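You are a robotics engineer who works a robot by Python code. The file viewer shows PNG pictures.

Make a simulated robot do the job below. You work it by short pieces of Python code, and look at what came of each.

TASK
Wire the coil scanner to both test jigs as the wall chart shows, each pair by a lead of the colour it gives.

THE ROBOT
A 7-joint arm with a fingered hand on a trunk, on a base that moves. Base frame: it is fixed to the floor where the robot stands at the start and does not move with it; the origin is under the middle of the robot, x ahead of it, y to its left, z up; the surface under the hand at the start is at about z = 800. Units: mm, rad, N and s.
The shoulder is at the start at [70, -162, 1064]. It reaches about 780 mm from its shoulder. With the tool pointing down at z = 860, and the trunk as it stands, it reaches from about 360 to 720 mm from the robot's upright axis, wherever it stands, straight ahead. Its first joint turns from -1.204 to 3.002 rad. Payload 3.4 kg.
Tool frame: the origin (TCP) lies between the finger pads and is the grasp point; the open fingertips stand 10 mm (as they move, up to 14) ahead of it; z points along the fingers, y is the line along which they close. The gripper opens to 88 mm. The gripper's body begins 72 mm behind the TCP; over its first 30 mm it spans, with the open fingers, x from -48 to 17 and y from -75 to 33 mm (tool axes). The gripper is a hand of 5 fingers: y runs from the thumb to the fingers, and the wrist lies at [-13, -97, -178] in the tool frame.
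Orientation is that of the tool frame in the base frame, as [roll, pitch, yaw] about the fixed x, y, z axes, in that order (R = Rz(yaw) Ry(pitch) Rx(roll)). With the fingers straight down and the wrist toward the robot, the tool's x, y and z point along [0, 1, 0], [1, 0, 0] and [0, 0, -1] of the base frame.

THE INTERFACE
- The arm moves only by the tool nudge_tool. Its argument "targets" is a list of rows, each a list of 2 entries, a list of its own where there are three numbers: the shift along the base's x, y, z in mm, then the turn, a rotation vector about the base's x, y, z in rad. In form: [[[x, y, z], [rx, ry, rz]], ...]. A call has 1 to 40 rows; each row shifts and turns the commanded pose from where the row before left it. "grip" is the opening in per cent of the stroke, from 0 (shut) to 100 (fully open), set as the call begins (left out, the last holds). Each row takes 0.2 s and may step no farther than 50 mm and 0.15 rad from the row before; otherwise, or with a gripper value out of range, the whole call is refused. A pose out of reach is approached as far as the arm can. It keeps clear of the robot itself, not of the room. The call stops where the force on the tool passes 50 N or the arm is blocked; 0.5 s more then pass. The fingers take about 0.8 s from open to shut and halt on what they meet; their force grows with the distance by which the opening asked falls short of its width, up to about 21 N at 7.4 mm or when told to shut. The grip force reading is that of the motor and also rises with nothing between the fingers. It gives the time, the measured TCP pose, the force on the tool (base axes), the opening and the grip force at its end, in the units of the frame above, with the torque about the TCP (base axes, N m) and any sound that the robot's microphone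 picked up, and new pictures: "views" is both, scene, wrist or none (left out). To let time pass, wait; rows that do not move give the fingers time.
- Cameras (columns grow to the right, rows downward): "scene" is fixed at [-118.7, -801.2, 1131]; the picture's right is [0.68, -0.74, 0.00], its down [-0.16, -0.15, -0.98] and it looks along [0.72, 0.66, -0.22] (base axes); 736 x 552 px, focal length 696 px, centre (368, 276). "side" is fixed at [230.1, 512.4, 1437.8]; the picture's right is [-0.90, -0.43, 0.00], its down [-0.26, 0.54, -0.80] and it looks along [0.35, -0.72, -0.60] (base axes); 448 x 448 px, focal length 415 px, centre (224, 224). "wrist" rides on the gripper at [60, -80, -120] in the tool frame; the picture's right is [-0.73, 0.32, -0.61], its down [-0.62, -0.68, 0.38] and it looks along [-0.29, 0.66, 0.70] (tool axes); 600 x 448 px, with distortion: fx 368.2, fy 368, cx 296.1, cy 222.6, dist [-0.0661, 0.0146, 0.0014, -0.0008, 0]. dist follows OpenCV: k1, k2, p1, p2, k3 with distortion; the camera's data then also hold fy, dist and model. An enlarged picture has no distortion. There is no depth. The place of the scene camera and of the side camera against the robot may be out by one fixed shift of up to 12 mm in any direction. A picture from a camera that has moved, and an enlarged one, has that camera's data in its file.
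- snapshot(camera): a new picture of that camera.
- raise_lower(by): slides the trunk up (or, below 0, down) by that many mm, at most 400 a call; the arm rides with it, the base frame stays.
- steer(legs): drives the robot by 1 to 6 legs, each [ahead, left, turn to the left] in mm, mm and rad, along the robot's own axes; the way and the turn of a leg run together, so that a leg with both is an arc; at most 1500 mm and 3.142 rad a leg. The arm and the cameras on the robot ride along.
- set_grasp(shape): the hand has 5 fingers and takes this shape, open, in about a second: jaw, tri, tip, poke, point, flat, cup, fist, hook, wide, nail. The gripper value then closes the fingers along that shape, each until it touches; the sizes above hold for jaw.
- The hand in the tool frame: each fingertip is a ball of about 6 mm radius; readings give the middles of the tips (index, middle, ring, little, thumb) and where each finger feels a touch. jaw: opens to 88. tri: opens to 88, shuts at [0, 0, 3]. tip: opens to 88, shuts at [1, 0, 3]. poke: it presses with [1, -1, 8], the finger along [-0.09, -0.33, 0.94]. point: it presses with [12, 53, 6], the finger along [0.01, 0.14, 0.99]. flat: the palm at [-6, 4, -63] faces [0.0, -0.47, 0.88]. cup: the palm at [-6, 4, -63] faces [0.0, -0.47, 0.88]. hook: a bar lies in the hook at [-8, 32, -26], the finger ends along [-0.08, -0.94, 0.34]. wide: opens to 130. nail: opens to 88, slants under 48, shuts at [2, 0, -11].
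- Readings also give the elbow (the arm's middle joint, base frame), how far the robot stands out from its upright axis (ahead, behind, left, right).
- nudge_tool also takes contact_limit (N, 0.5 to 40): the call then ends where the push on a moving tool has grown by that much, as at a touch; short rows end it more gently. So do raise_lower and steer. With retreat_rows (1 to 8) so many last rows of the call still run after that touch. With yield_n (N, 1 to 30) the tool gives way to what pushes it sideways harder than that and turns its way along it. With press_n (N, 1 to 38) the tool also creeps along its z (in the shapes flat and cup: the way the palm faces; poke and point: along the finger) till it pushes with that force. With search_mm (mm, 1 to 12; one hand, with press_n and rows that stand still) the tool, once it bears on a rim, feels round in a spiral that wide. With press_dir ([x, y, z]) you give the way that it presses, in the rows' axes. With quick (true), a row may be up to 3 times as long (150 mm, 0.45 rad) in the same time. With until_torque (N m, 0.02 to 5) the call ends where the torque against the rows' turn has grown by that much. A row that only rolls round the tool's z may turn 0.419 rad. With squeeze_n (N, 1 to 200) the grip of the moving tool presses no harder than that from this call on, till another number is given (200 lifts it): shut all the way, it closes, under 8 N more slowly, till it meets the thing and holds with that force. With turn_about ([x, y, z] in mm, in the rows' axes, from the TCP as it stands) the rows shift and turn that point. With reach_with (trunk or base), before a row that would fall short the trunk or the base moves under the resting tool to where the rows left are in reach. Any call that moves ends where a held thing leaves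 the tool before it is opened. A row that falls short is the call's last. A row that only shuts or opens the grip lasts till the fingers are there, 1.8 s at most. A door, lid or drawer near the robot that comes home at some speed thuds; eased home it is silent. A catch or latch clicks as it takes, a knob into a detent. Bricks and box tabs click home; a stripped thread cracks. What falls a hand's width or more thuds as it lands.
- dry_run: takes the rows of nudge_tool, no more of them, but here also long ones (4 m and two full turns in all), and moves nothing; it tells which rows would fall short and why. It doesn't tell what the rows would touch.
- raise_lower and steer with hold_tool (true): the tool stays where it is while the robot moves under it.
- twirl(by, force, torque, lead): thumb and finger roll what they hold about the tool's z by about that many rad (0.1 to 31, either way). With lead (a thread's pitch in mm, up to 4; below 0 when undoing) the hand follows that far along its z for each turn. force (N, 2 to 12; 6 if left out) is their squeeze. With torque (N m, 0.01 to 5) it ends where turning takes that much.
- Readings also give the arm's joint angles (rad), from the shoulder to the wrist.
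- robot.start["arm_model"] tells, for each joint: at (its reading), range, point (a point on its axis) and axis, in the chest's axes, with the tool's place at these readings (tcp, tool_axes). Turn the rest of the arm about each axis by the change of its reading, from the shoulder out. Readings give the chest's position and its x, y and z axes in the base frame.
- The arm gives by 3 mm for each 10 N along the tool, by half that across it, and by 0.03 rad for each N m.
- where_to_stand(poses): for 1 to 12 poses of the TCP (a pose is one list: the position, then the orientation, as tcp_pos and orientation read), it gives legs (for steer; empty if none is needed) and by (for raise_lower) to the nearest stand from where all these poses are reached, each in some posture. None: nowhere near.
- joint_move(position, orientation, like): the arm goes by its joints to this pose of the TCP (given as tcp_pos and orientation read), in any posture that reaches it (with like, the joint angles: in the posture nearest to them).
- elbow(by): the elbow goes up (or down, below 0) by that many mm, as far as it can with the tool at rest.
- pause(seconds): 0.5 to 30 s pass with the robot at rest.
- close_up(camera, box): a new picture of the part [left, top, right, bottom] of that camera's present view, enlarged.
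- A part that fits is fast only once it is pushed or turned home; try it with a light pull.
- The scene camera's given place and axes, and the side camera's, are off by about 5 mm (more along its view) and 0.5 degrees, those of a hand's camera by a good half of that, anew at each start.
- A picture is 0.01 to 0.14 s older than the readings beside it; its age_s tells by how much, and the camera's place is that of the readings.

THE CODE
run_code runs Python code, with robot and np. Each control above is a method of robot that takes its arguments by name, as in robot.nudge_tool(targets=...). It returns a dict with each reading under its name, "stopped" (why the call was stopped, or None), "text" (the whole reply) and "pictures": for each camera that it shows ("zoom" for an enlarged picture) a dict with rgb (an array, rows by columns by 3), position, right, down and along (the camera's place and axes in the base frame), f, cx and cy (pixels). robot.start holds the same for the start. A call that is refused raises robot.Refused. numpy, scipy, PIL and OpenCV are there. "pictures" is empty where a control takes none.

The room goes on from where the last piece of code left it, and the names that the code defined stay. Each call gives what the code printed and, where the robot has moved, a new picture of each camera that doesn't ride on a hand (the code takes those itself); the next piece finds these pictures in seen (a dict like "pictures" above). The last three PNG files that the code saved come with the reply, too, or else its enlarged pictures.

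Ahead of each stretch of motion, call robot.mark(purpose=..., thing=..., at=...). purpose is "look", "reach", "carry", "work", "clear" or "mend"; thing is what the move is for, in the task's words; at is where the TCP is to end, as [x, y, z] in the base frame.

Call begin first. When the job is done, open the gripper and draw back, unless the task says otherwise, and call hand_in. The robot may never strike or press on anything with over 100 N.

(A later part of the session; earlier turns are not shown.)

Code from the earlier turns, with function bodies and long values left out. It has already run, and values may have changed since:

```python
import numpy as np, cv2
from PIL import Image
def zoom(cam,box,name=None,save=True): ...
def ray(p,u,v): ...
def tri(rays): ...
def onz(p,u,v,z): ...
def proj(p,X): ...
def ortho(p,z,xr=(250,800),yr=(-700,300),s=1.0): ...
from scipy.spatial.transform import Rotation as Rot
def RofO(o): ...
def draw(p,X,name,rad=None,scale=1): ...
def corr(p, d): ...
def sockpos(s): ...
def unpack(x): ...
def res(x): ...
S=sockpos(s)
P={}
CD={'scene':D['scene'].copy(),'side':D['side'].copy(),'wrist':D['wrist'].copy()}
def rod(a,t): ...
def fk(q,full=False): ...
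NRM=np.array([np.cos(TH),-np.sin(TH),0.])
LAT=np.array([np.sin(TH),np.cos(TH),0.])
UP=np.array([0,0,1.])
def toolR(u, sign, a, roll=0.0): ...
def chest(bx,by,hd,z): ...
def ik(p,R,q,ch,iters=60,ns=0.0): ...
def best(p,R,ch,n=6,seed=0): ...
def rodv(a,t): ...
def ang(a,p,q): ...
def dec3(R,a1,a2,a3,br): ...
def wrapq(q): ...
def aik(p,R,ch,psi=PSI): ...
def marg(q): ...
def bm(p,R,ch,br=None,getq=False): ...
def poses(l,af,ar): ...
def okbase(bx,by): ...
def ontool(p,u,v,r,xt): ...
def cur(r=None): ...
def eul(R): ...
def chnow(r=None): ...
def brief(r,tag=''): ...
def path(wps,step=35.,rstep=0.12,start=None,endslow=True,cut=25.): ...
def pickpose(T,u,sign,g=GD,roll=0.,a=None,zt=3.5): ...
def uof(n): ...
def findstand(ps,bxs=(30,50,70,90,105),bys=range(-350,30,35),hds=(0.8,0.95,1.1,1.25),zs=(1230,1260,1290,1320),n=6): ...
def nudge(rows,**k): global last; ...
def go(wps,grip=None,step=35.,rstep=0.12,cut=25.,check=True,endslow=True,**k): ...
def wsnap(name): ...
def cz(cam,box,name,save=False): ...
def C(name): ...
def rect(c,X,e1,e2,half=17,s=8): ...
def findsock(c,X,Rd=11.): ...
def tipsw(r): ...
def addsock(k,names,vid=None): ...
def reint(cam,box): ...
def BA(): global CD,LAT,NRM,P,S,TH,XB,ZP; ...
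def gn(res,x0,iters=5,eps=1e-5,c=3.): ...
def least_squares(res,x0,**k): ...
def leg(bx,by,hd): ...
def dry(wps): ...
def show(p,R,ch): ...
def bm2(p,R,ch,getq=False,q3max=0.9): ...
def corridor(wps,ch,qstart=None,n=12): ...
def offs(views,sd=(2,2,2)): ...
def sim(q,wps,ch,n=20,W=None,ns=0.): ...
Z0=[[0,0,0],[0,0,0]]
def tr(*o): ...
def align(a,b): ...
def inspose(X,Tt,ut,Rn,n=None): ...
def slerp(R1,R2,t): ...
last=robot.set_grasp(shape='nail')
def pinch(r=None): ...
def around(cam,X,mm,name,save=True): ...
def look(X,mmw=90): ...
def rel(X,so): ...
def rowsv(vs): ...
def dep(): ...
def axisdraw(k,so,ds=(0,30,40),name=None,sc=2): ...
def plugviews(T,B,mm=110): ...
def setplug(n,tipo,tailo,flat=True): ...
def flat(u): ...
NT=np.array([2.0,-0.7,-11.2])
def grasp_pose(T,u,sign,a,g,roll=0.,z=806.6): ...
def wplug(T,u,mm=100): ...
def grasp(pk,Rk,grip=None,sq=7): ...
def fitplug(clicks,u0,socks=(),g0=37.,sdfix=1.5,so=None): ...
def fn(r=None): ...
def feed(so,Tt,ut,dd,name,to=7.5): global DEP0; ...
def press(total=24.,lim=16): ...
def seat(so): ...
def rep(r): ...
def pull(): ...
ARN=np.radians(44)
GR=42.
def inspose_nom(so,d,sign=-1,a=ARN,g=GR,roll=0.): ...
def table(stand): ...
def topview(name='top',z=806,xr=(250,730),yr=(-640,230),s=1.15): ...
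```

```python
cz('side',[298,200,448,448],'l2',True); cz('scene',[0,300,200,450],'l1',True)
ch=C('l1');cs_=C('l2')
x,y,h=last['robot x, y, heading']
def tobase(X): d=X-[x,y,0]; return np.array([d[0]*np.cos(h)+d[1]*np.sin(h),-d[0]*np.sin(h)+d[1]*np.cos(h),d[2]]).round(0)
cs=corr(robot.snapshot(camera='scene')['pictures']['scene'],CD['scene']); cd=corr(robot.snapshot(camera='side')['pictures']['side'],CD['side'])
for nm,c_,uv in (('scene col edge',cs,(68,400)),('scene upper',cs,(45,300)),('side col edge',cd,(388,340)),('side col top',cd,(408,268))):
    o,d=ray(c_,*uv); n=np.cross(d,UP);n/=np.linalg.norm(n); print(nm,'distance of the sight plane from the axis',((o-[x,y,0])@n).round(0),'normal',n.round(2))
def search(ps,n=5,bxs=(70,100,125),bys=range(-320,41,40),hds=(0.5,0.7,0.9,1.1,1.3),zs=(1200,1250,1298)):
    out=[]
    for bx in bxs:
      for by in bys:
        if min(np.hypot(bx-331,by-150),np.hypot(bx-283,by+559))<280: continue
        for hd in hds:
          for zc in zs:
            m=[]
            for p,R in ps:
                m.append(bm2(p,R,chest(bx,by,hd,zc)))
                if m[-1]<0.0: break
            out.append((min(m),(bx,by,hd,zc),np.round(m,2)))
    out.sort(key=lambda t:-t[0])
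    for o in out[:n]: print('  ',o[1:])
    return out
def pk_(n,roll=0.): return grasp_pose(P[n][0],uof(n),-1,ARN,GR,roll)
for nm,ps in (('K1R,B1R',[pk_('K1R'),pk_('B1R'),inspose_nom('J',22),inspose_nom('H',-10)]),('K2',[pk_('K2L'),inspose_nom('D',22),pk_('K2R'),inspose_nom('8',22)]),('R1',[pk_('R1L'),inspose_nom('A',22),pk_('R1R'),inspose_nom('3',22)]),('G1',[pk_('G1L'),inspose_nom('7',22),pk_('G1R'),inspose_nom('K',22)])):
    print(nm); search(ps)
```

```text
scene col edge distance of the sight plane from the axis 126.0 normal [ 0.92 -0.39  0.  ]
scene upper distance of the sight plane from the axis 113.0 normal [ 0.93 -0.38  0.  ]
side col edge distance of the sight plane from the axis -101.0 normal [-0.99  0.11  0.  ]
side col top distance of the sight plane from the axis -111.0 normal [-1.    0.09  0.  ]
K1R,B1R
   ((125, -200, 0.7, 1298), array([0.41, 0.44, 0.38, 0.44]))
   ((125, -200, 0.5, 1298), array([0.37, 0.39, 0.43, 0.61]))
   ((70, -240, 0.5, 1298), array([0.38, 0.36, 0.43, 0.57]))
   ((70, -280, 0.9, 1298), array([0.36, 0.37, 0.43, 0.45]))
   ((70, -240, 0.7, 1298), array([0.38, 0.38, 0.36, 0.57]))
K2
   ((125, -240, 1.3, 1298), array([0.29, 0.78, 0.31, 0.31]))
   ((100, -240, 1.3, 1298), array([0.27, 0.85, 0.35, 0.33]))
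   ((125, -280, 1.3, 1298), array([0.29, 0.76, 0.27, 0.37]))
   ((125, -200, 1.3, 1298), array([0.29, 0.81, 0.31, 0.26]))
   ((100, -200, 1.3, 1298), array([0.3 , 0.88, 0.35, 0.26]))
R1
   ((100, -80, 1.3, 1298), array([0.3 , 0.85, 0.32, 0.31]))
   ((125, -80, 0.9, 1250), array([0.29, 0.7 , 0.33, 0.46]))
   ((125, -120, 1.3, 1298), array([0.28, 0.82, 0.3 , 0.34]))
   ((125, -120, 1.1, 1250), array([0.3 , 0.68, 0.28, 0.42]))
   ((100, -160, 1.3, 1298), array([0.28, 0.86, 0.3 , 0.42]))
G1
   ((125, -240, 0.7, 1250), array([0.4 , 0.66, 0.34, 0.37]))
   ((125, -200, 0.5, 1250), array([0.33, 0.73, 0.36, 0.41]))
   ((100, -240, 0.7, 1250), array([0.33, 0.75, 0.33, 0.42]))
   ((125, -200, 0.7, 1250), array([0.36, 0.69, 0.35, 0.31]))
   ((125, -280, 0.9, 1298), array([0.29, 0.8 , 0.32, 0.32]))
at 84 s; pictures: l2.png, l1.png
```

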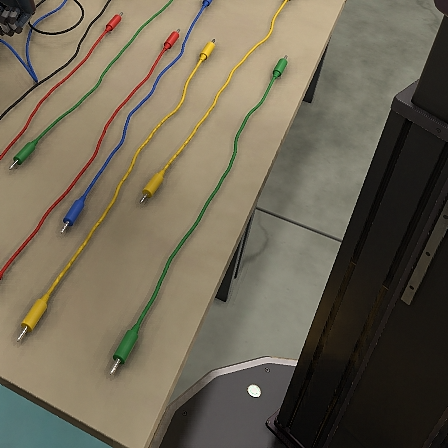

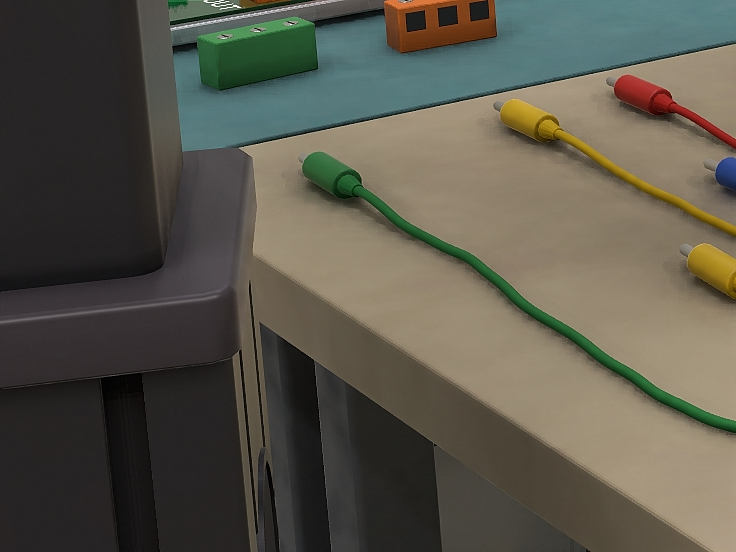

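```python
for st_ in [(90,-240,1.1,1298),(90,-270,1.1,1298),(90,-240,0.95,1298),(90,-240,1.1,1270),(90,-240,0.95,1270),(90,-140,1.2,1280)]: table(st_)
```

```text
STAND (90, -240, 1.1, 1298)
  Lpick {'K2': 0.11, 'R1': -0.37, 'G1': 0.22, 'R2': 0.3, 'B2': 0.34, 'Y1': 0.45, 'Y2': 0.55, 'G2': 0.68}
  Rpick {'K1': 0.5, 'B1': 0.4, 'K2': 0.37, 'R1': 0.24, 'G1': 0.3, 'R2': 0.12, 'B2': 0.22, 'Y1': 0.09, 'Y2': 0.03, 'G2': 0.04}
  ins   {'A': 0.51, 'C': 0.77, 'E': 0.77, '1': 0.85, '3': 0.76, '6': 0.58, '9': 0.41, 'F': 0.27, 'H': 0.19, 'J': 0.17, 'K': -0.29}
STAND (90, -270, 1.1, 1298)
  Lpick {'K2': -0.23, 'R1': -0.51, 'G1': 0.24, 'R2': 0.25, 'B2': 0.37, 'Y1': 0.42, 'Y2': 0.59, 'G2': 0.67}
  Rpick {'K1': 0.42, 'B1': 0.38, 'K2': 0.33, 'R1': 0.2, 'G1': 0.31, 'R2': 0.11, 'B2': 0.25, 'Y1': 0.07, 'Y2': 0.05, 'G2': -0.01}
  ins   {'A': 0.32, 'C': 0.68, 'E': 0.76, '1': 0.82, '3': 0.82, '6': 0.63, '9': 0.45, 'F': 0.29, 'H': 0.24, 'J': 0.19, 'K': 0.17}
STAND (90, -240, 0.95, 1298)
  Lpick {'K2': -0.24, 'R1': -0.51, 'G1': 0.18, 'R2': 0.25, 'B2': 0.36, 'Y1': 0.42, 'Y2': 0.46, 'G2': 0.67}
  Rpick {'K1': 0.39, 'B1': 0.42, 'K2': 0.37, 'R1': 0.23, 'G1': 0.36, 'R2': 0.15, 'B2': 0.28, 'Y1': 0.11, 'Y2': 0.08, 'G2': 0.04}
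  ins   {'A': 0.32, 'C': 0.67, 'E': 0.77, '1': 0.83, '3': 0.84, '6': 0.8, '9': 0.62, 'F': 0.38, 'H': 0.29, 'J': 0.27, 'K': 0.1}
STAND (90, -240, 1.1, 1270)
  Lpick {'K2': 0.16, 'R1': -0.13, 'G1': 0.24, 'R2': 0.42, 'B2': 0.43, 'Y1': 0.54, 'Y2': 0.53, 'G2': 0.75}
  Rpick {'K1': 0.45, 'B1': 0.36, 'K2': 0.32, 'R1': 0.2, 'G1': 0.27, 'R2': 0.09, 'B2': 0.19, 'Y1': 0.07, 'Y2': -0.03, 'G2': -0.0}
  ins   {'A': 0.67, 'C': 0.69, 'E': 0.7, '1': 0.76, '3': 0.71, '6': 0.51, '9': 0.35, 'F': 0.22, 'H': 0.18, 'J': 0.16, 'K': 0.1}
STAND (90, -240, 0.95, 1270)
  Lpick {'K2': 0.12, 'R1': -0.35, 'G1': 0.26, 'R2': 0.38, 'B2': 0.44, 'Y1': 0.53, 'Y2': 0.57, 'G2': 0.71}
  Rpick {'K1': 0.34, 'B1': 0.34, 'K2': 0.28, 'R1': 0.2, 'G1': 0.34, 'R2': 0.12, 'B2': 0.24, 'Y1': 0.09, 'Y2': 0.02, 'G2': 0.02}
  ins   {'A': 0.51, 'C': 0.7, 'E': 0.7, '1': 0.77, '3': 0.73, '6': 0.71, '9': 0.54, 'F': 0.32, 'H': 0.27, 'J': 0.26, 'K': 0.21}
STAND (90, -140, 1.2, 1280)
  Lpick {'K2': 0.18, 'R1': 0.19, 'G1': 0.28, 'R2': 0.36, 'B2': 0.31, 'Y1': 0.48, 'Y2': 0.6, 'G2': 0.71}
  Rpick {'K1': 0.56, 'B1': 0.45, 'K2': 0.3, 'R1': 0.31, 'G1': 0.22, 'R2': 0.23, 'B2': 0.13, 'Y1': 0.14, 'Y2': 0.01, 'G2': -0.02}
  ins   {'A': 0.75, 'C': 0.8, 'E': 0.73, '1': 0.55, '3': 0.42, '6': 0.29, '9': 0.19, 'F': -0.21, 'H': -0.63, 'J': -0.84, 'K': -1.07}
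at 84 s; pictures: none, as the robot has not moved
```

```python
def premap(p,R,bx,by,hd):
    x,y,h=last['robot x, y, heading']; A=Rot.from_euler('z',h-hd).as_matrix()
    return A@(p-[bx,by,0])+[x,y,0],A@R
def release(name,grip=19):
    p,R=cur(); robot.mark(purpose='clear',thing=name,at=(p-R[:,2]*35).round(1).tolist())
    r=nudge([Z0],grip=grip); rep(r); return cur()
pk,Rk=pk_('B1R'); hp,hR=premap(pk+[0,20,115],Rk,90,-240,0.95); print(hp)
p,R=release('blue lead in port 5')
w=[(p-R[:,2]*42-NRM*5,R),(np.array([605,-235,905.]),slerp(R,hR,0.4)),(hp,hR)]
qs=sim(last['joint angles'],w,chnow());print(qs[::20].round(2),marg(qs).min())
robot.mark(purpose='reach',thing='blue lead, right plug',at=pk.round(1).tolist())
r=go(w,step=35,cut=25); print(r['joint angles'],r['elbow'])
last=robot.steer(legs=[leg(90,-240,0.95)]); rep(last); print(last['robot x, y, heading'])
seat('5')
```

```text
[ 594.355 -235.291  914.933]
t 85.8 stop  tcp [662.5, -195.6, 826.6] F [0.5, -0.3, 0.4] mean [0.26, -0.24, 0.16] gap 16.7 gf 0.0 []
   tips [2.3, 14.9, -9.7] [1.1, -14.9, -12.2] touch None z [824.  845.7]
[[-0.62  0.69  0.78  1.25  0.97 -1.2   1.99]
 [-0.75  0.67  0.9   1.35  1.03 -1.26  1.98]
 [-1.09  0.82  0.82  1.76  0.78 -1.41  1.77]
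 [-1.37  1.21  0.4   2.02  0.18 -1.49  1.53]] -0.22051259904182152
DRY would fall short: row 13, 14, 15, 16, 17, 18, 20, 22 (row 13: joint 1, 6 at its end (1 is at the shoulder); short by 3.0 mm and 0.052 rad; another posture of the arm reaches the last pose; with reach_with the robot looks for a place from which the rows are in reach)
fingertips at the last pose, as now bent (base frame): [[608.0, -225.0, 921.0], [588.0, -212.0, 949.0], [586.0, -217.0, 965.0], [586.0, -220.0, 975.0], [577.0, -226.0, 922.0]]
Traceback (most recent call last):
  File "code74", line 13, in <module>
    r=go(w,step=35,cut=25); print(r['joint angles'],r['elbow'])
  File "code24", line 7, in go
    if 'every row is in reach' not in d['text']: print('DRY',d['text']); raise RuntimeError('dry run')
                                                                         ^^^^^^^^^^^^^^^^^^^^^^^^^^^^^
RuntimeError: dry run
at 86 s; pictures: scene, side
```

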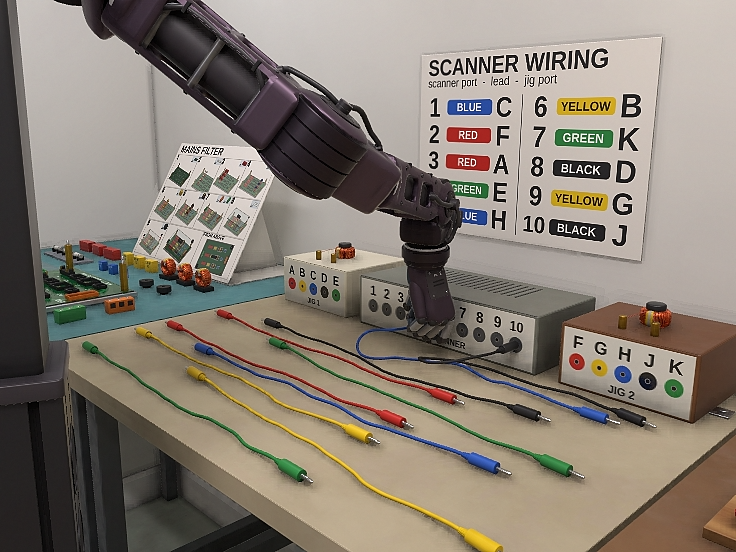

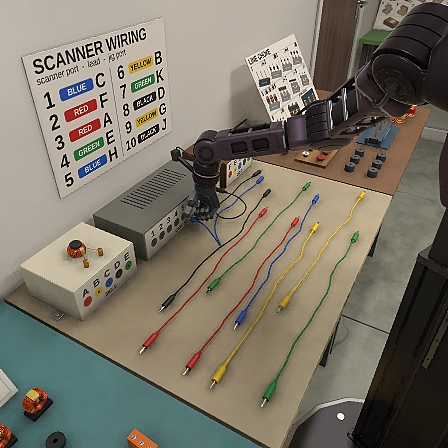

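```python
def show(p,R,ch,thr=0.0):
    Q,el=aik(p,R,ch); m=marg(Q[0])
    for i in range(0,72,3):
        if m[i]>thr: print('  ',i,Q[0,i].round(2),round(m[i],2),el[i].round(0))
chB=chest(90,-240,0.95,1298)
print('hover');show(pk+[0,20,115],Rk,chB);print('pick');show(pk,Rk,chB);print('ins J');show(*inspose_nom('J',20),chB)
```

```text
hover
   0 [ 0.67 -0.06  1.91  2.01 -0.25 -0.77 -1.44] 0.34 [ 374. -131. 1049.]
   3 [ 0.85  0.02  2.08  2.01 -0.12 -0.72 -1.79] 0.42 [ 416. -114. 1085.]
   6 [ 1.02  0.13  2.23  2.01  0.04 -0.71 -2.14] 0.33 [ 457. -111. 1125.]
   9 [ 1.17  0.27  2.37  2.01  0.19 -0.74 -2.5 ] 0.2 [ 495. -123. 1167.]
   12 [ 1.32  0.42  2.49  2.01  0.31 -0.8  -2.83] 0.08 [ 528. -148. 1207.]
   51 [-0.63  0.32  0.73  2.01 -0.31 -1.4   0.33] 0.01 [ 266. -467. 1053.]
   54 [-0.48  0.18  0.86  2.01 -0.37 -1.32  0.11] 0.09 [ 252. -420. 1023.]
   57 [-0.31  0.05  1.01  2.01 -0.42 -1.23 -0.12] 0.18 [ 248. -366. 1002.]
   60 [-0.13 -0.04  1.17  2.01 -0.45 -1.13 -0.35] 0.28 [ 255. -310.  990.]
   63 [ 0.06 -0.1   1.35  2.01 -0.45 -1.03 -0.59] 0.3 [ 273. -254.  989.]
   66 [ 0.26 -0.13  1.54  2.01 -0.42 -0.93 -0.85] 0.27 [ 300. -204.  999.]
   69 [ 0.47 -0.12  1.73  2.01 -0.36 -0.84 -1.13] 0.29 [ 334. -162. 1020.]
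pick
   0 [ 0.55  0.01  2.08  1.55  0.01 -0.41 -1.63] 0.42 [ 372. -172. 1029.]
   3 [ 0.69  0.11  2.27  1.55  0.27 -0.44 -2.11] 0.3 [ 411. -162. 1052.]
   6 [ 0.81  0.23  2.45  1.55  0.46 -0.51 -2.51] 0.12 [ 449. -165. 1079.]
   27 [ 0.53  1.29 -2.04  1.55  0.33 -1.19  2.13] 0.22 [ 522. -409. 1197.]
   30 [-0.1   1.3  -1.23  1.55  0.22 -1.25  1.93] 0.17 [ 496. -447. 1190.]
   33 [-0.53  1.2  -0.62  1.55  0.11 -1.28  1.72] 0.14 [ 464. -477. 1176.]
   36 [-0.7   1.05 -0.27  1.55 -0.   -1.29  1.52] 0.13 [ 427. -497. 1157.]
   39 [-0.74  0.88 -0.03  1.55 -0.12 -1.28  1.31] 0.14 [ 388. -507. 1134.]
   42 [-0.73  0.71  0.16  1.55 -0.23 -1.24  1.11] 0.17 [ 350. -504. 1107.]
   45 [-0.68  0.55  0.33  1.55 -0.33 -1.19  0.91] 0.23 [ 316. -490. 1080.]
   48 [-0.6   0.39  0.49  1.55 -0.42 -1.11  0.71] 0.3 [ 287. -465. 1053.]
   51 [-0.51  0.25  0.66  1.55 -0.5  -1.03  0.51] 0.39 [ 266. -432. 1030.]
   54 [-0.39  0.13  0.84  1.55 -0.56 -0.93  0.31] 0.49 [ 254. -392. 1010.]
   57 [-0.25  0.03  1.03  1.55 -0.59 -0.82  0.09] 0.43 [ 252. -348.  996.]
   60 [-0.1  -0.04  1.23  1.55 -0.6  -0.71 -0.15] 0.36 [ 260. -303.  989.]
   63 [ 0.06 -0.08  1.44  1.55 -0.55 -0.6  -0.42] 0.32 [ 277. -260.  989.]
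   66 [ 0.23 -0.08  1.66  1.55 -0.45 -0.5  -0.75] 0.32 [ 303. -222.  996.]
   69 [ 0.4  -0.05  1.87  1.55 -0.25 -0.44 -1.16] 0.35 [ 336. -192. 1009.]
ins J
   9 [-0.19  1.22 -1.89  0.81 -1.39 -1.34  2.65] 0.07 [ 471. -467. 1172.]
   12 [-0.46  1.23 -1.38  0.81 -1.62 -1.23  2.64] 0.19 [ 459. -484. 1180.]
   15 [-0.71  1.19 -0.91  0.81 -1.87 -1.12  2.66] 0.29 [ 444. -500. 1184.]
   18 [-0.86  1.12 -0.52  0.81 -2.13 -1.02  2.71] 0.29 [ 426. -513. 1184.]
   21 [-0.93  1.03 -0.22  0.81 -2.42 -0.93  2.8 ] 0.2 [ 407. -523. 1179.]
   24 [-0.95  0.94  0.04  0.81 -2.73 -0.87  2.92] 0.08 [ 388. -529. 1169.]
   33 [-0.81  0.68  0.68  0.81  2.57 -0.9  -2.94] 0.06 [ 342. -520. 1124.]
   36 [-0.73  0.61  0.87  0.81  2.27 -0.97 -2.84] 0.16 [ 335. -509. 1106.]
   39 [-0.63  0.56  1.06  0.81  2.   -1.07 -2.77] 0.23 [ 332. -495. 1089.]
   42 [-0.53  0.52  1.26  0.81  1.74 -1.17 -2.74] 0.24 [ 334. -479. 1074.]
   45 [-0.43  0.5   1.45  0.81  1.5  -1.28 -2.73] 0.13 [ 341. -461. 1062.]
   48 [-0.32  0.5   1.64  0.81  1.27 -1.39 -2.75] 0.02 [ 353. -444. 1054.]
at 86 s; pictures: none, as the robot has not moved
```

```python
def carrypath(pk,Rk,pi_,Ri,lift=45,mid=None):
    top=max(pk[2]+lift,pi_[2]+22)
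    a=pk.copy();a[2]+=lift*0.7
    b=pi_-NRM*28; b[2]=pi_[2]+14
    m=(a+b)/2 if mid is None else np.array(mid,float); m[2]=top if mid is None else m[2]
    return [(a,Rk),(m,slerp(Rk,Ri,0.55)),(b,Ri),(pi_,Ri)]
for stand in [(90,-240,0.95,1298),(90,-240,0.7,1298),(90,-280,0.6,1298),(90,-320,0.95,1298)]:
  chB=chest(*stand); print(stand)
  pk,Rk=pk_('K1R'); Q,el=aik(pk,Rk,chB); pi_,Ri=inspose_nom('J',-9)
  for i in (30,36,42,48,54,60):
    qs=sim(Q[0,i],carrypath(pk,Rk,pi_,Ri)+[(pi_+30*NRM,Ri)],chB); print('  ',i,Q[0,i].round(2),qs[-1].round(2),marg(qs).min().round(2),'min|q6|',np.abs(qs[:,5]).min().round(2))
```

```text
(90, -240, 0.95, 1298)
   30 [-0.42  1.23 -0.71  1.37  0.31 -1.17  1.71] [-0.62  1.21 -1.08  0.8  -1.78 -1.16  2.65] 0.14 min|q6| 1.14
   36 [-0.66  0.94 -0.06  1.37  0.06 -1.23  1.34] [-0.89  1.09 -0.41  0.8  -2.24 -0.99  2.75] -0.22 min|q6| 0.71
   42 [-0.61  0.65  0.33  1.37 -0.2  -1.21  0.96] [-0.7   0.6   0.92  0.8  -0.95  1.    0.32] -0.0 min|q6| 0.0
   48 [-0.44  0.38  0.67  1.37 -0.44 -1.09  0.6 ] [-0.83  0.71  0.6   0.8  -0.46  0.88  0.15] 0.07 min|q6| 0.0
   54 [-0.21  0.18  1.04  1.37 -0.63 -0.91  0.24] [-0.91  0.83  0.3   0.8   0.02  0.85 -0.05] -0.02 min|q6| 0.0
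   60 [ 0.08  0.08  1.43  1.37 -0.75 -0.68 -0.14] [-0.94  0.95 -0.    0.8   0.46  0.88 -0.24] -0.11 min|q6| 0.0
(90, -240, 0.7, 1298)
   30 [ 0.58  1.18 -1.74  1.36  0.4  -1.22  1.72] [ 0.39  1.32 -2.06  0.98 -1.72 -1.06  2.55] 0.13 min|q6| 1.01
   36 [-0.09  1.07 -0.7   1.36  0.12 -1.31  1.36] [-0.32  1.31 -0.99  0.98 -2.13 -0.87  2.63] 0.04 min|q6| 0.87
   42 [-0.29  0.79 -0.11  1.36 -0.17 -1.3   1.  ] [-0.61  1.21 -0.43  0.98 -2.51 -0.75  2.79] 0.0 min|q6| 0.01
   48 [-0.26  0.49  0.3   1.36 -0.45 -1.19  0.64] [-0.64  0.86  0.35  0.98 -0.55  0.73  0.26] 0.13 min|q6| 0.0
   54 [-0.1   0.23  0.68  1.36 -0.68 -1.    0.31] [-0.7   1.01  0.07  0.98 -0.04  0.68 -0.01] 0.12 min|q6| 0.0
   60 [ 0.13  0.03  1.08  1.36 -0.86 -0.75 -0.02] [-0.68  1.13 -0.21  0.98  0.39  0.7  -0.24] 0.05 min|q6| 0.0
(90, -280, 0.6, 1298)
   30 [ 0.94  0.99 -2.14  1.37  0.53 -1.29  1.77] [ 0.94  1.26 -2.52  1.18 -1.63 -0.94  2.39] 0.04 min|q6| 0.91
   36 [ 0.37  1.03 -1.22  1.37  0.22 -1.42  1.43] [ 0.24  1.35 -1.51  1.18 -2.   -0.71  2.46] -0.07 min|q6| 0.71
   42 [-0.01  0.82 -0.49  1.37 -0.12 -1.43  1.07] [-0.27  1.29 -0.77  1.18 -2.33 -0.58  2.61] -0.11 min|q6| 0.58
   48 [-0.1   0.53  0.    1.37 -0.44 -1.33  0.73] [-0.53  0.87  0.21  1.18 -0.74  0.56  0.44] -0.01 min|q6| 0.0
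   54 [-0.04  0.23  0.41  1.37 -0.73 -1.14  0.42] [-0.55  1.05 -0.07  1.18 -0.13  0.47  0.06] 0.19 min|q6| 0.0
   60 [ 0.14 -0.01  0.82  1.37 -0.96 -0.87  0.14] [-0.5   1.17 -0.32  1.18  0.34  0.49 -0.25] 0.23 min|q6| 0.0
(90, -320, 0.95, 1298)
   30 [ 0.39  1.25 -1.61  1.45  0.52 -1.28  1.88] [ 0.13  1.37 -1.97  1.22 -1.4  -1.18  2.36] 0.08 min|q6| 1.18
   36 [-0.34  1.09 -0.52  1.45  0.22 -1.42  1.52] [-0.73  1.34 -0.83  1.22 -1.66 -0.97  2.35] -0.05 min|q6| 0.97
   42 [-0.47  0.78  0.    1.45 -0.09 -1.45  1.15] [-1.05  1.15 -0.18  1.22 -2.05 -0.73  2.44] -0.17 min|q6| 0.54
   48 [-0.4   0.47  0.38  1.45 -0.4  -1.35  0.78] [-0.83  0.58  0.67  1.22 -0.8   0.61  0.45] -0.03 min|q6| 0.01
   54 [-0.22  0.2   0.74  1.45 -0.67 -1.16  0.45] [-0.96  0.73  0.45  1.22 -0.22  0.5   0.09] 0.03 min|q6| 0.01
   60 [ 0.03  0.01  1.13  1.45 -0.88 -0.9   0.14] [-1.03  0.87  0.26  1.22  0.32  0.51 -0.27] -0.05 min|q6| 0.01
at 86 s; pictures: none, as the robot has not moved
```

```python
HAND=np.array([[2,15,-4],[2,-15,-4],[6,39,-36],[2,-44,-20],[-47,20,-32],[-30,24,-21],[-12,25,-16],[-48,20,-70],[20,30,-66],[80,-80,-105],[60,-60,-105],[75,-100,-135],[25,-40,-95],[-13,-75,-75],[-53,-37,-98]],float)
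def handpts(p,R): return p+HAND@R.T
def clear(p,R):
    X=handpts(p,R); d=(X-S['1'])@NRM; return np.where(d>-3,X[:,2]-np.where(d>20,910,880),np.minimum(X[:,2]-800,np.hypot(d,np.maximum(X[:,2]-880,0)))).min()
def jpath(q1,q2,ch,n=11):
    for t in np.linspace(0,1,n):
        p,R=fk(np.array(q1)+(np.array(q2)-q1)*t); p=ch[1]@p+ch[0];R=ch[1]@R; print('   ',p.round(0),'low',handpts(p,R)[:,2].min().round(0),'clear',round(clear(p,R)))
def posture(p,R,ch,i): Q,el=aik(p,R,ch); return Q[0,i]
chB=chest(90,-240,0.95,1298)
p,R=cur(); w=[(p-R[:,2]*42-NRM*5,R),(np.array([605,-235,905.]),slerp(R,toolR(NRM,1,0,0),0.3))]
print(dry(w).split('\n')[0]); q1=sim(last['joint angles'],w,chnow())[-1]; print(q1)
pk,Rk=pk_('B1R'); hv=pk+[0,8,50]
show(hv,Rk,chB,-0.05)
q2=posture(hv,Rk,chB,28); print(q2); jpath(q1,q2,chB)
```

```text
every row is in reach
[-0.951  0.646  0.964  1.716  0.91  -1.484  2.22 ]
   0 [ 0.59 -0.04  1.99  1.77 -0.15 -0.57 -1.47] 0.36 [ 366. -153. 1034.]
   3 [ 0.75  0.05  2.17  1.77  0.05 -0.56 -1.88] 0.39 [ 407. -139. 1062.]
   6 [ 0.89  0.17  2.34  1.77  0.24 -0.59 -2.27] 0.23 [ 449. -138. 1094.]
   9 [ 1.02  0.31  2.49  1.77  0.38 -0.66 -2.63] 0.07 [ 487. -150. 1128.]
   30 [ 0.08  1.46 -1.43  1.77  0.28 -1.31  1.97] 0.11 [ 513. -446. 1238.]
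   33 [-0.8   1.34 -0.37  1.77  0.18 -1.36  1.75] 0.06 [ 480. -483. 1222.]
   36 [-0.93  1.15 -0.07  1.77  0.08 -1.38  1.53] 0.03 [ 441. -509. 1200.]
   39 [-0.92  0.97  0.11  1.77 -0.03 -1.39  1.31] 0.02 [ 399. -524. 1171.]
   42 [-0.87  0.78  0.25  1.77 -0.13 -1.37  1.09] 0.04 [ 358. -525. 1139.]
   45 [-0.79  0.61  0.39  1.77 -0.23 -1.33  0.88] 0.08 [ 320. -513. 1106.]
   48 [-0.7   0.44  0.52  1.77 -0.32 -1.27  0.66] 0.14 [ 287. -488. 1073.]
   51 [-0.59  0.29  0.67  1.77 -0.4  -1.2   0.44] 0.22 [ 263. -453. 1043.]
   54 [-0.46  0.15  0.83  1.77 -0.46 -1.11  0.23] 0.31 [ 248. -410. 1018.]
   57 [-0.31  0.03  1.    1.77 -0.5  -1.01  0.01] 0.41 [ 243. -361. 1000.]
   60 [-0.14 -0.05  1.18  1.77 -0.51 -0.9  -0.22] 0.35 [ 250. -310.  990.]
   63 [ 0.04 -0.11  1.38  1.77 -0.49 -0.8  -0.48] 0.3 [ 267. -261.  989.]
   66 [ 0.22 -0.12  1.59  1.77 -0.43 -0.7  -0.76] 0.28 [ 293. -216.  996.]
   69 [ 0.41 -0.1   1.79  1.77 -0.31 -0.62 -1.09] 0.3 [ 327. -180. 1011.]
[ 0.985  1.413 -2.451  1.768  0.337 -1.262  2.112]
    [ 601. -483.  908.] low 904.0 clear 68
    [ 589. -383.  853.] low 849.0 clear 49
    [ 569. -301.  821.] low 816.0 clear 16
    [ 548. -245.  802.] low 798.0 clear -2
    [ 533. -218.  791.] low 788.0 clear -12
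    [ 529. -218.  784.] low 782.0 clear -18
    [ 538. -242.  782.] low 782.0 clear -18
    [ 557. -286.  787.] low 788.0 clear -12
    [ 578. -345.  801.] low 803.0 clear 3
    [ 594. -415.  823.] low 825.0 clear 25
    [ 594. -491.  850.] low 851.0 clear 29
at 86 s; pictures: scene, side
```

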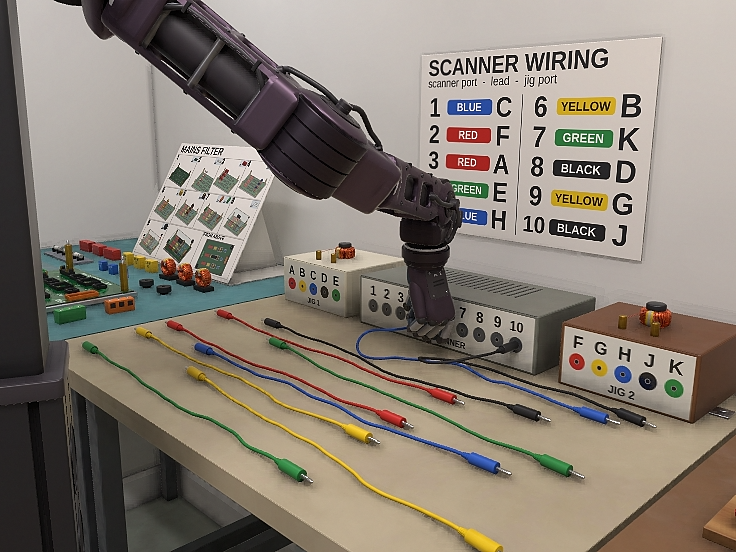

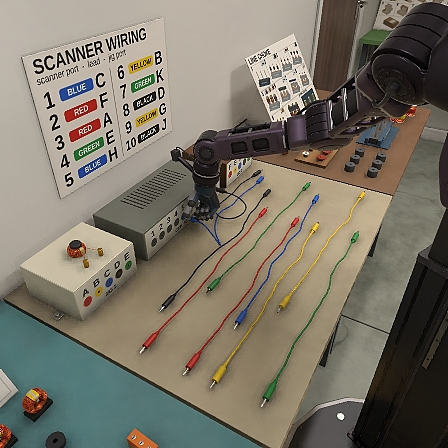

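```python
pk,Rk=pk_('B1R'); Rh=toolR(flat(uof('B1R')),-1,np.radians(10)); hp,hR=premap(pk+[0,10,100],Rh,90,-240,0.95); print(hp)
p,R=cur()
w=[(p-R[:,2]*42-NRM*5,R),(np.array([607,-230,895.]),slerp(R,hR,0.3)),(hp,hR)]
qs=sim(last['joint angles'],w,chnow());print(qs[::20].round(2),marg(qs).min())
robot.mark(purpose='reach',thing='blue lead, right plug',at=pk.round(1).tolist())
r=go(w,step=35,cut=25); print(r['joint angles'],r['elbow'])
last=robot.steer(legs=[leg(90,-240,0.95)]); rep(last); print(last['robot x, y, heading'])
seat('5')
```

```text
[ 595.83  -245.182  899.933]
[[-0.62  0.69  0.78  1.25  0.97 -1.2   1.99]
 [-0.75  0.67  0.9   1.35  1.03 -1.26  1.98]
 [-1.02  0.63  0.92  1.73  0.88 -1.22  1.76]
 [-1.33  0.68  0.74  1.94  0.3  -0.77  1.16]] -0.1802491544939846
go 20 rows; err [-2.1 -1.  -0.2] [ 0.009 -0.001  0.003]  t 90.1 stop None tcp [593.7, -246.2, 899.7] F [-0.2, 0.7, -1.0] gap 16.9 gf 0.2
[-0.89, 0.325, 0.977, 1.944, 0.447, -0.995, 0.428] [250.1, -322.7, 1105.3]
t 92.3 stop  tcp [592.1, -488.4, 900.6] F [-0.4, 0.1, -0.6] mean None gap 16.9 gf 0.0 []
   tips [2.3, 14.9, -9.7] [1.1, -14.9, -12.2] touch None z [909.8 912.4]
[90.5, -237.9, 0.951]
at 92 s; pictures: scene, side, seat.png
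```

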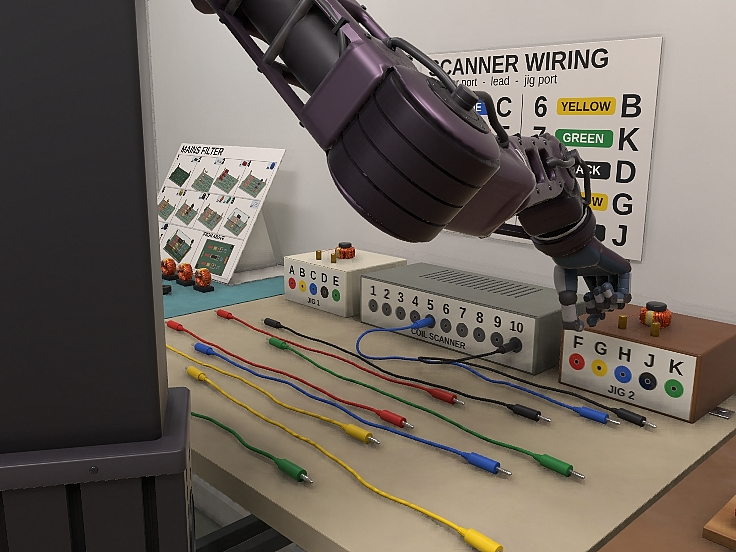

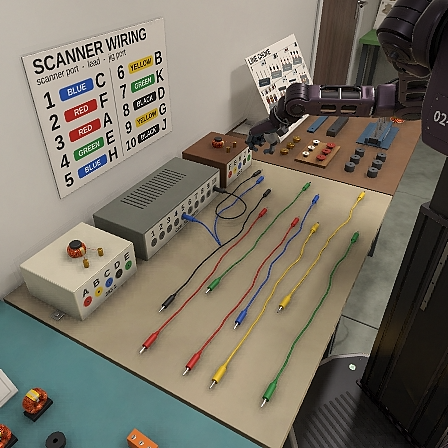

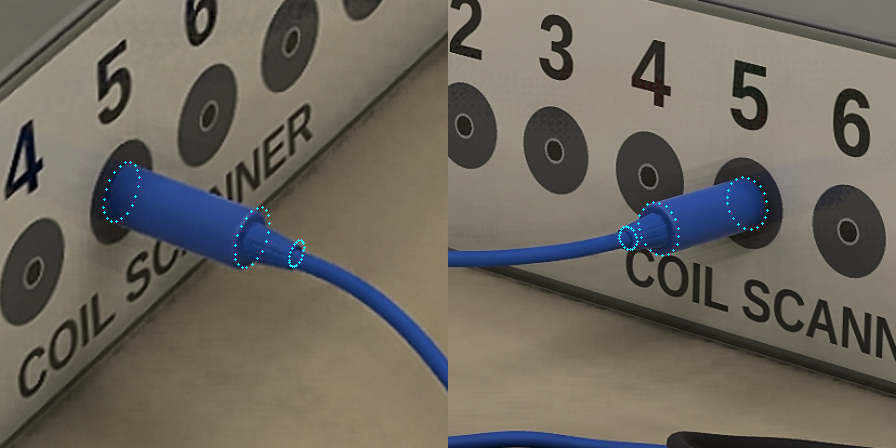

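```python
T,u=P['B1R'][0],flat(uof('B1R'))
r=go([(pk+[0,4,50],slerp(cur()[1],Rk,0.8)),(pk+[0,0,20],Rk)],grip=22,step=25); print(r['joint angles']); rep(r)
wplug(T,u); around('scene',T-30*u+[0,0,20],170,'hc');around('side',T-60*u+[0,0,20],220,'hs')
```

```text
go 8 rows; err [-0.6  2.  -0.8] [-0.005 -0.003  0.001]  t 94.2 stop None tcp [593.8, -497.3, 819.1] F [0.4, -1.3, -0.4] gap 18.4 gf 0.1
[-0.578, 0.286, 0.637, 1.651, -0.449, -1.108, 0.527]
t 94.2 stop  tcp [593.8, -497.3, 819.1] F [0.4, -1.3, -0.4] mean None gap 18.4 gf 0.1 []
   tips [1.5, 16.3, -9.7] [1.1, -15.7, -11.4] touch None z [825.  826.4]
[[326.0, 306.0], [314.0, 260.0], [286.0, 155.0], [274.0, 113.0]]
at 94 s; pictures: scene, side, wc.png, hc.png, hs.png
```

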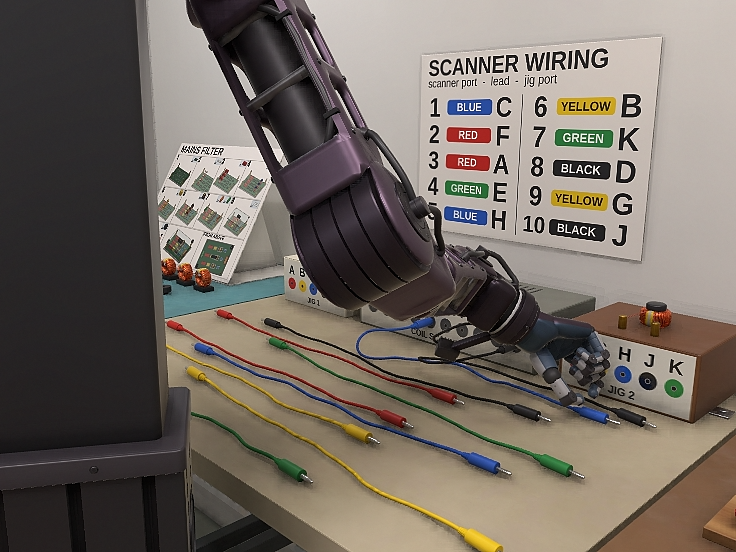

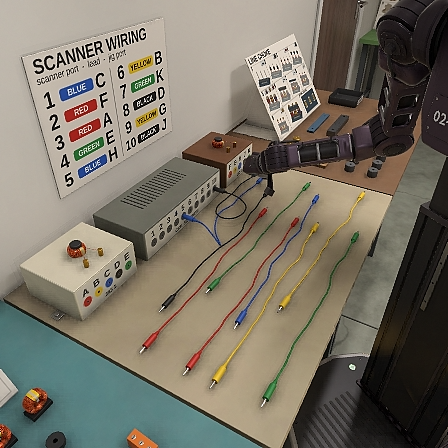

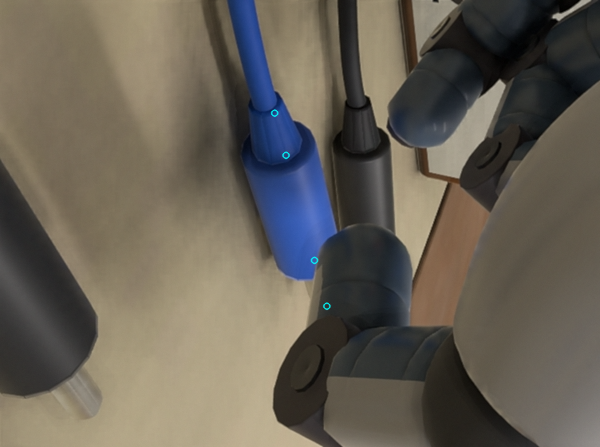

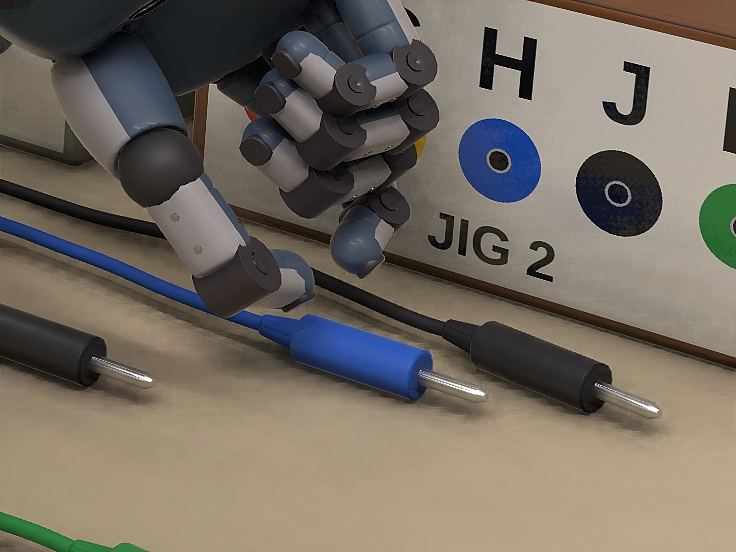

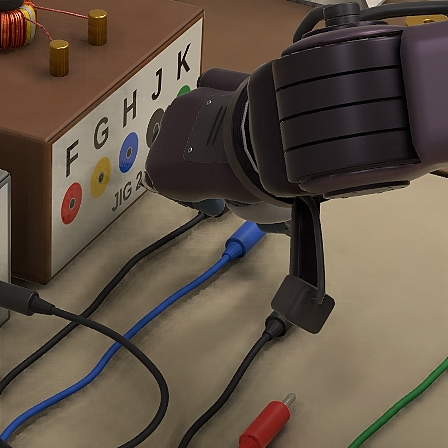

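```python
def woff(T,u,clicks,k='wc',sd=1.5):
    """where the plug lies in this posture's readings, from wrist clicks (s along the plug, pixel)"""
    c=C(k)
    def res(d): return np.r_[np.concatenate([(proj(c,T-s_*u+d)[0]-uv)/2 for s_,uv in clicks]),d/np.array([sd,sd,1.0])]
    o=gn(res,np.zeros(3),3,1e-3); print('woff',o.x.round(1),o.fun.round(1)); return o.x
d=woff(T,u,[(56.5,(263,103)),(46.5,(277,150))])
pk,Rk=grasp_pose(T+d,u,-1,ARN,GR-0.5,z=807.5)
robot.mark(purpose='reach',thing='blue lead, right plug',at=pk.round(1).tolist())
ok=grasp(pk,Rk); print(last['fingertips'])
p,R=cur();around('wrist',p+R@NT,90,'wc'); around('scene',T-30*u+[0,0,15],150,'hc')
```

```text
woff [-0.4  1.4 -1. ] [ 0.7  1.1 -0.4 -1.  -0.2  1.  -1. ]
go 4 rows; err [ 0.9 -1.6 -0.1] [0.004 0.005 0.002]  t 95.3 stop None tcp [594.9, -499.9, 803.2] F [0.6, 0.0, 1.1] gap 18.4 gf 0.1
t 96.2 stop  tcp [595.7, -500.6, 801.1] F [1.3, 0.4, 3.8] mean [0.34, 0.17, 0.89] gap 19.1 gf 0.0 []
   tips [1.5, 16.3, -9.7] [1.1, -15.7, -11.4] touch [[4.7, 13.6, -4.3], None, None, None, [6.5, -12.0, -5.0]] z [807.  808.6]
t 97.3 stop  tcp [595.8, -500.5, 801.3] F [0.8, -0.7, 2.2] mean [1.97, -0.56, 4.41] gap 8.8 gf 6.7 []
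   tips [2.6, 9.3, -10.9] [1.6, -12.0, -12.1] touch [[3.5, 5.3, -8.3], None, None, None, [1.6, -6.9, -9.0]] z [807.3 809. ]
grasp ok True
[[2.6, 9.3, -10.9], [-7.1, -2.4, -42.5], [-20.3, -5.9, -49.3], [-29.6, -7.4, -54.0], [1.6, -12.0, -12.1]]
at 97 s; pictures: scene, side, wc.png, hc.png
```

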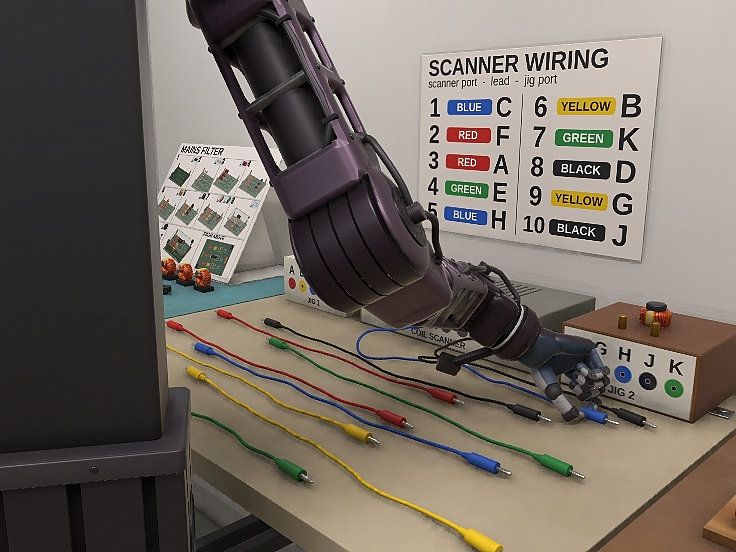

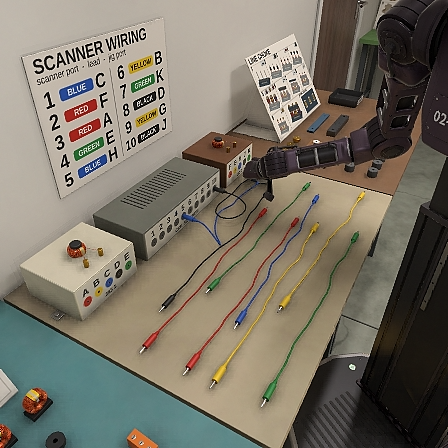

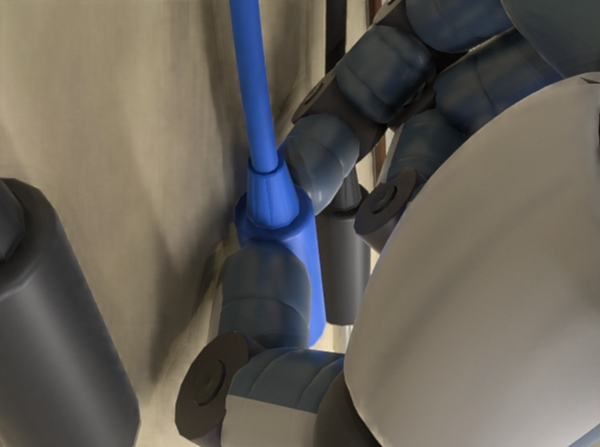

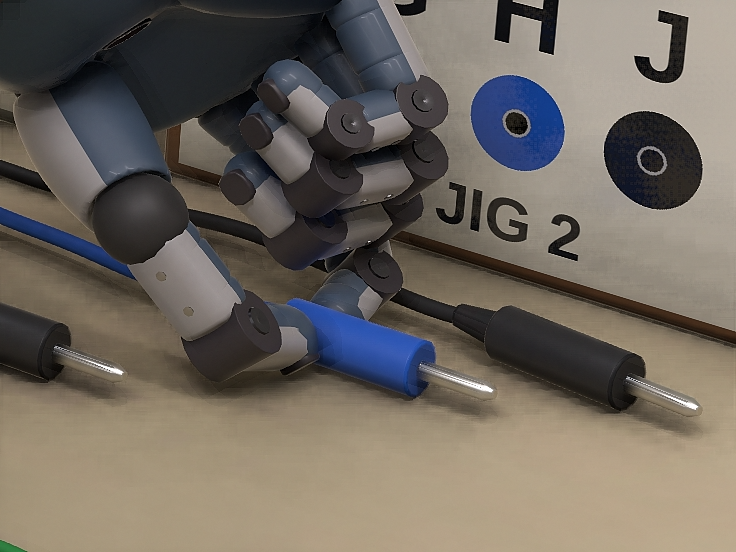

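```python
p,R=cur(); Tt=R.T@(np.r_[(T+d)[:2],806.7]-p); ut=R.T@u; print(Tt,ut)
u2=flat([-0.3,-0.95,0]); G2=np.array([538,-528,806.6]); p2,R2=grasp_pose(G2+GR*u2,u2,-1,ARN,GR); p2[2]=p[2]
robot.mark(purpose='carry',thing='blue lead, right plug, out of the way of the black one',at=p2.round(1).tolist())
r=go([(p+[0,0,16],R),(p2+[0,0,14],R2)],step=14,cut=8); rep(r)
p,R=cur();around('wrist',p+R@NT,90,'wc'); around('scene',p+R@Tt+[0,20,10],150,'hc'); around('side',p+R@Tt+[0,20,10],150,'hs'); print(proj(C('hc'),[p+R@Tt,p+R@(Tt-16*ut)]),proj(C('wc'),[p+R@(Tt-46*ut),p+R@(Tt-56*ut)]))
```

```text
[-25.573  -2.729  17.036] [-0.722 -0.002  0.692]
go 9 rows; err [-1.6 -0.1 -3. ] [ 0.002 -0.003 -0.005]  t 99.5 stop None tcp [534.3, -537.1, 812.3] F [0.2, -0.3, 0.0] gap 7.7 gf 3.0
t 99.5 stop  tcp [534.3, -537.1, 812.3] F [0.2, -0.3, 0.0] mean None gap 7.7 gf 3.0 []
   tips [3.7, 9.0, -10.3] [1.6, -12.0, -12.1] touch [[2.9, 3.4, -9.6], None, None, None, [1.5, -6.5, -9.9]] z [817.2 819.9]
[[462.459 353.22 ]
 [399.147 322.006]] [[284.149 203.549]
 [276.385 159.042]]
at 100 s; pictures: scene, side, wc.png, hc.png, hs.png
```

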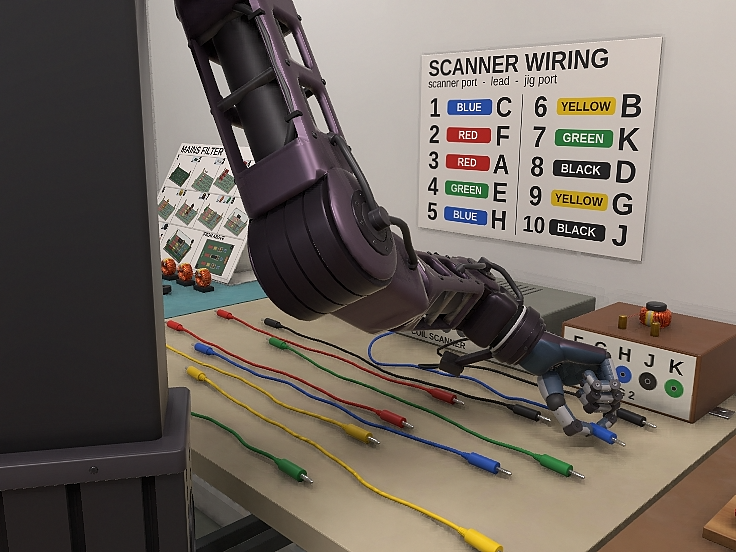

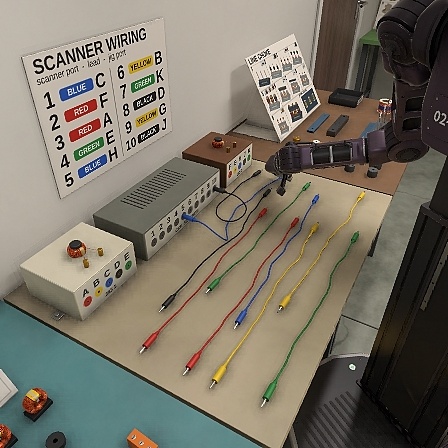

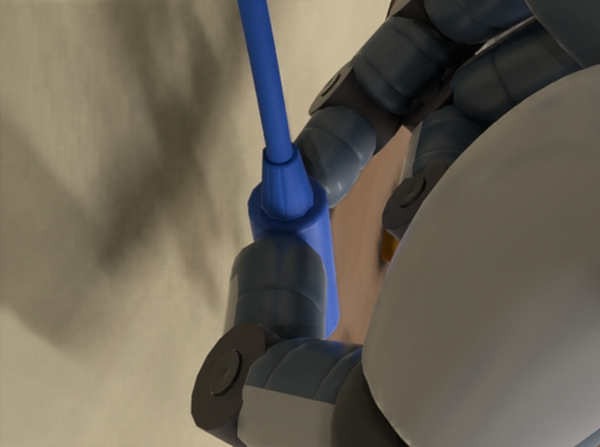

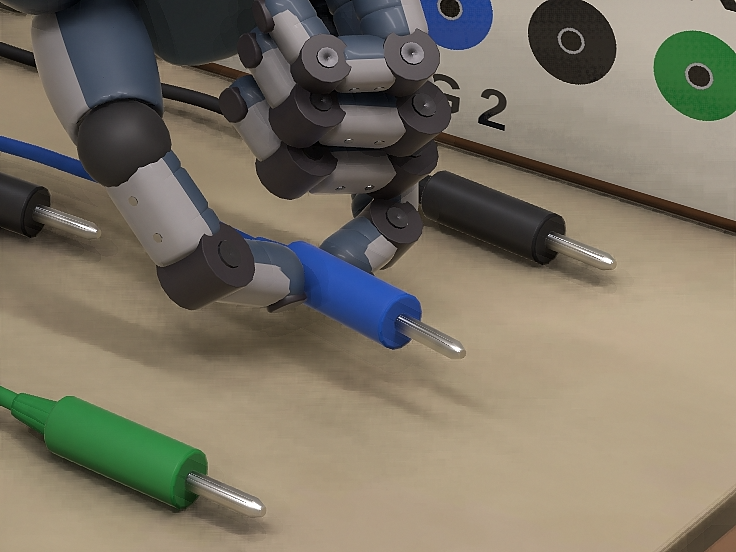

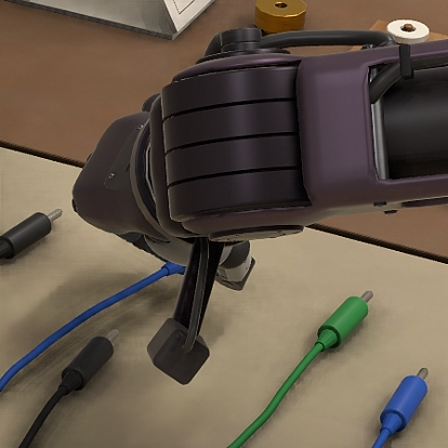

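```python
r=go([(np.r_[p[:2],801.8],R)],step=6,check=False); rep(r)
robot.mark(purpose='clear',thing='blue lead, right plug',at=(cur()[0]+[0,0,25]).round(1).tolist())
r=nudge([Z0],grip=22); p,R=cur()
T,u=P['K1R'][0],flat(uof('K1R')); uh=flat(u*0.35-LAT*0.65)
G=T-GR*u-NRM*2.0; pk,Rk=grasp_pose(G+GR*uh,uh,-1,ARN,GR,z=807.5)
X=handpts(pk,Rk); print('nearest to panel',((X-S['J'])@NRM).round(0))
robot.mark(purpose='reach',thing='black lead, right plug',at=pk.round(1).tolist())
r=go([(p+[0,0,30],R),(pk+[-12,0,32],Rk),(pk+[-4,0,19],Rk)],step=20,cut=15); print(r['joint angles'])
wplug(T,u); around('scene',T-30*u+[-30,0,10],190,'hc');around('side',T-60*u+[0,0,20],220,'hs')
```

```text
go 5 rows; err [2.  0.1 2. ] [-0.001 -0.     0.004]  t 100.9 stop None tcp [536.3, -537.0, 803.8] F [0.3, 0.1, -0.7] gap 7.6 gf 3.2
t 100.9 stop  tcp [536.3, -537.0, 803.8] F [0.3, 0.1, -0.7] mean None gap 7.6 gf 3.2 []
   tips [3.7, 9.0, -10.3] [1.6, -12.0, -12.1] touch [[3.0, 4.4, -10.1], None, None, None, [1.7, -6.9, -11.2]] z [808.7 811.4]
nearest to panel [ -28.  -58.   -2.  -86.  -24.  -20.  -18.  -22.  -10. -115.  -96. -134.  -78. -115.  -78.]
go 9 rows; err [-0.2  1.9 -0.8] [0.001 0.005 0.002]  t 104.7 stop None tcp [612.8, -530.6, 819.0] F [-3.1, 0.1, 1.2] gap 18.0 gf 0.0
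[-0.553, 0.349, 0.702, 1.531, -0.386, -1.07, 0.51]
[[320.0, 323.0], [310.0, 268.0], [289.0, 143.0], [280.0, 94.0]]
at 105 s; pictures: scene, side, wc.png, hc.png, hs.png
```

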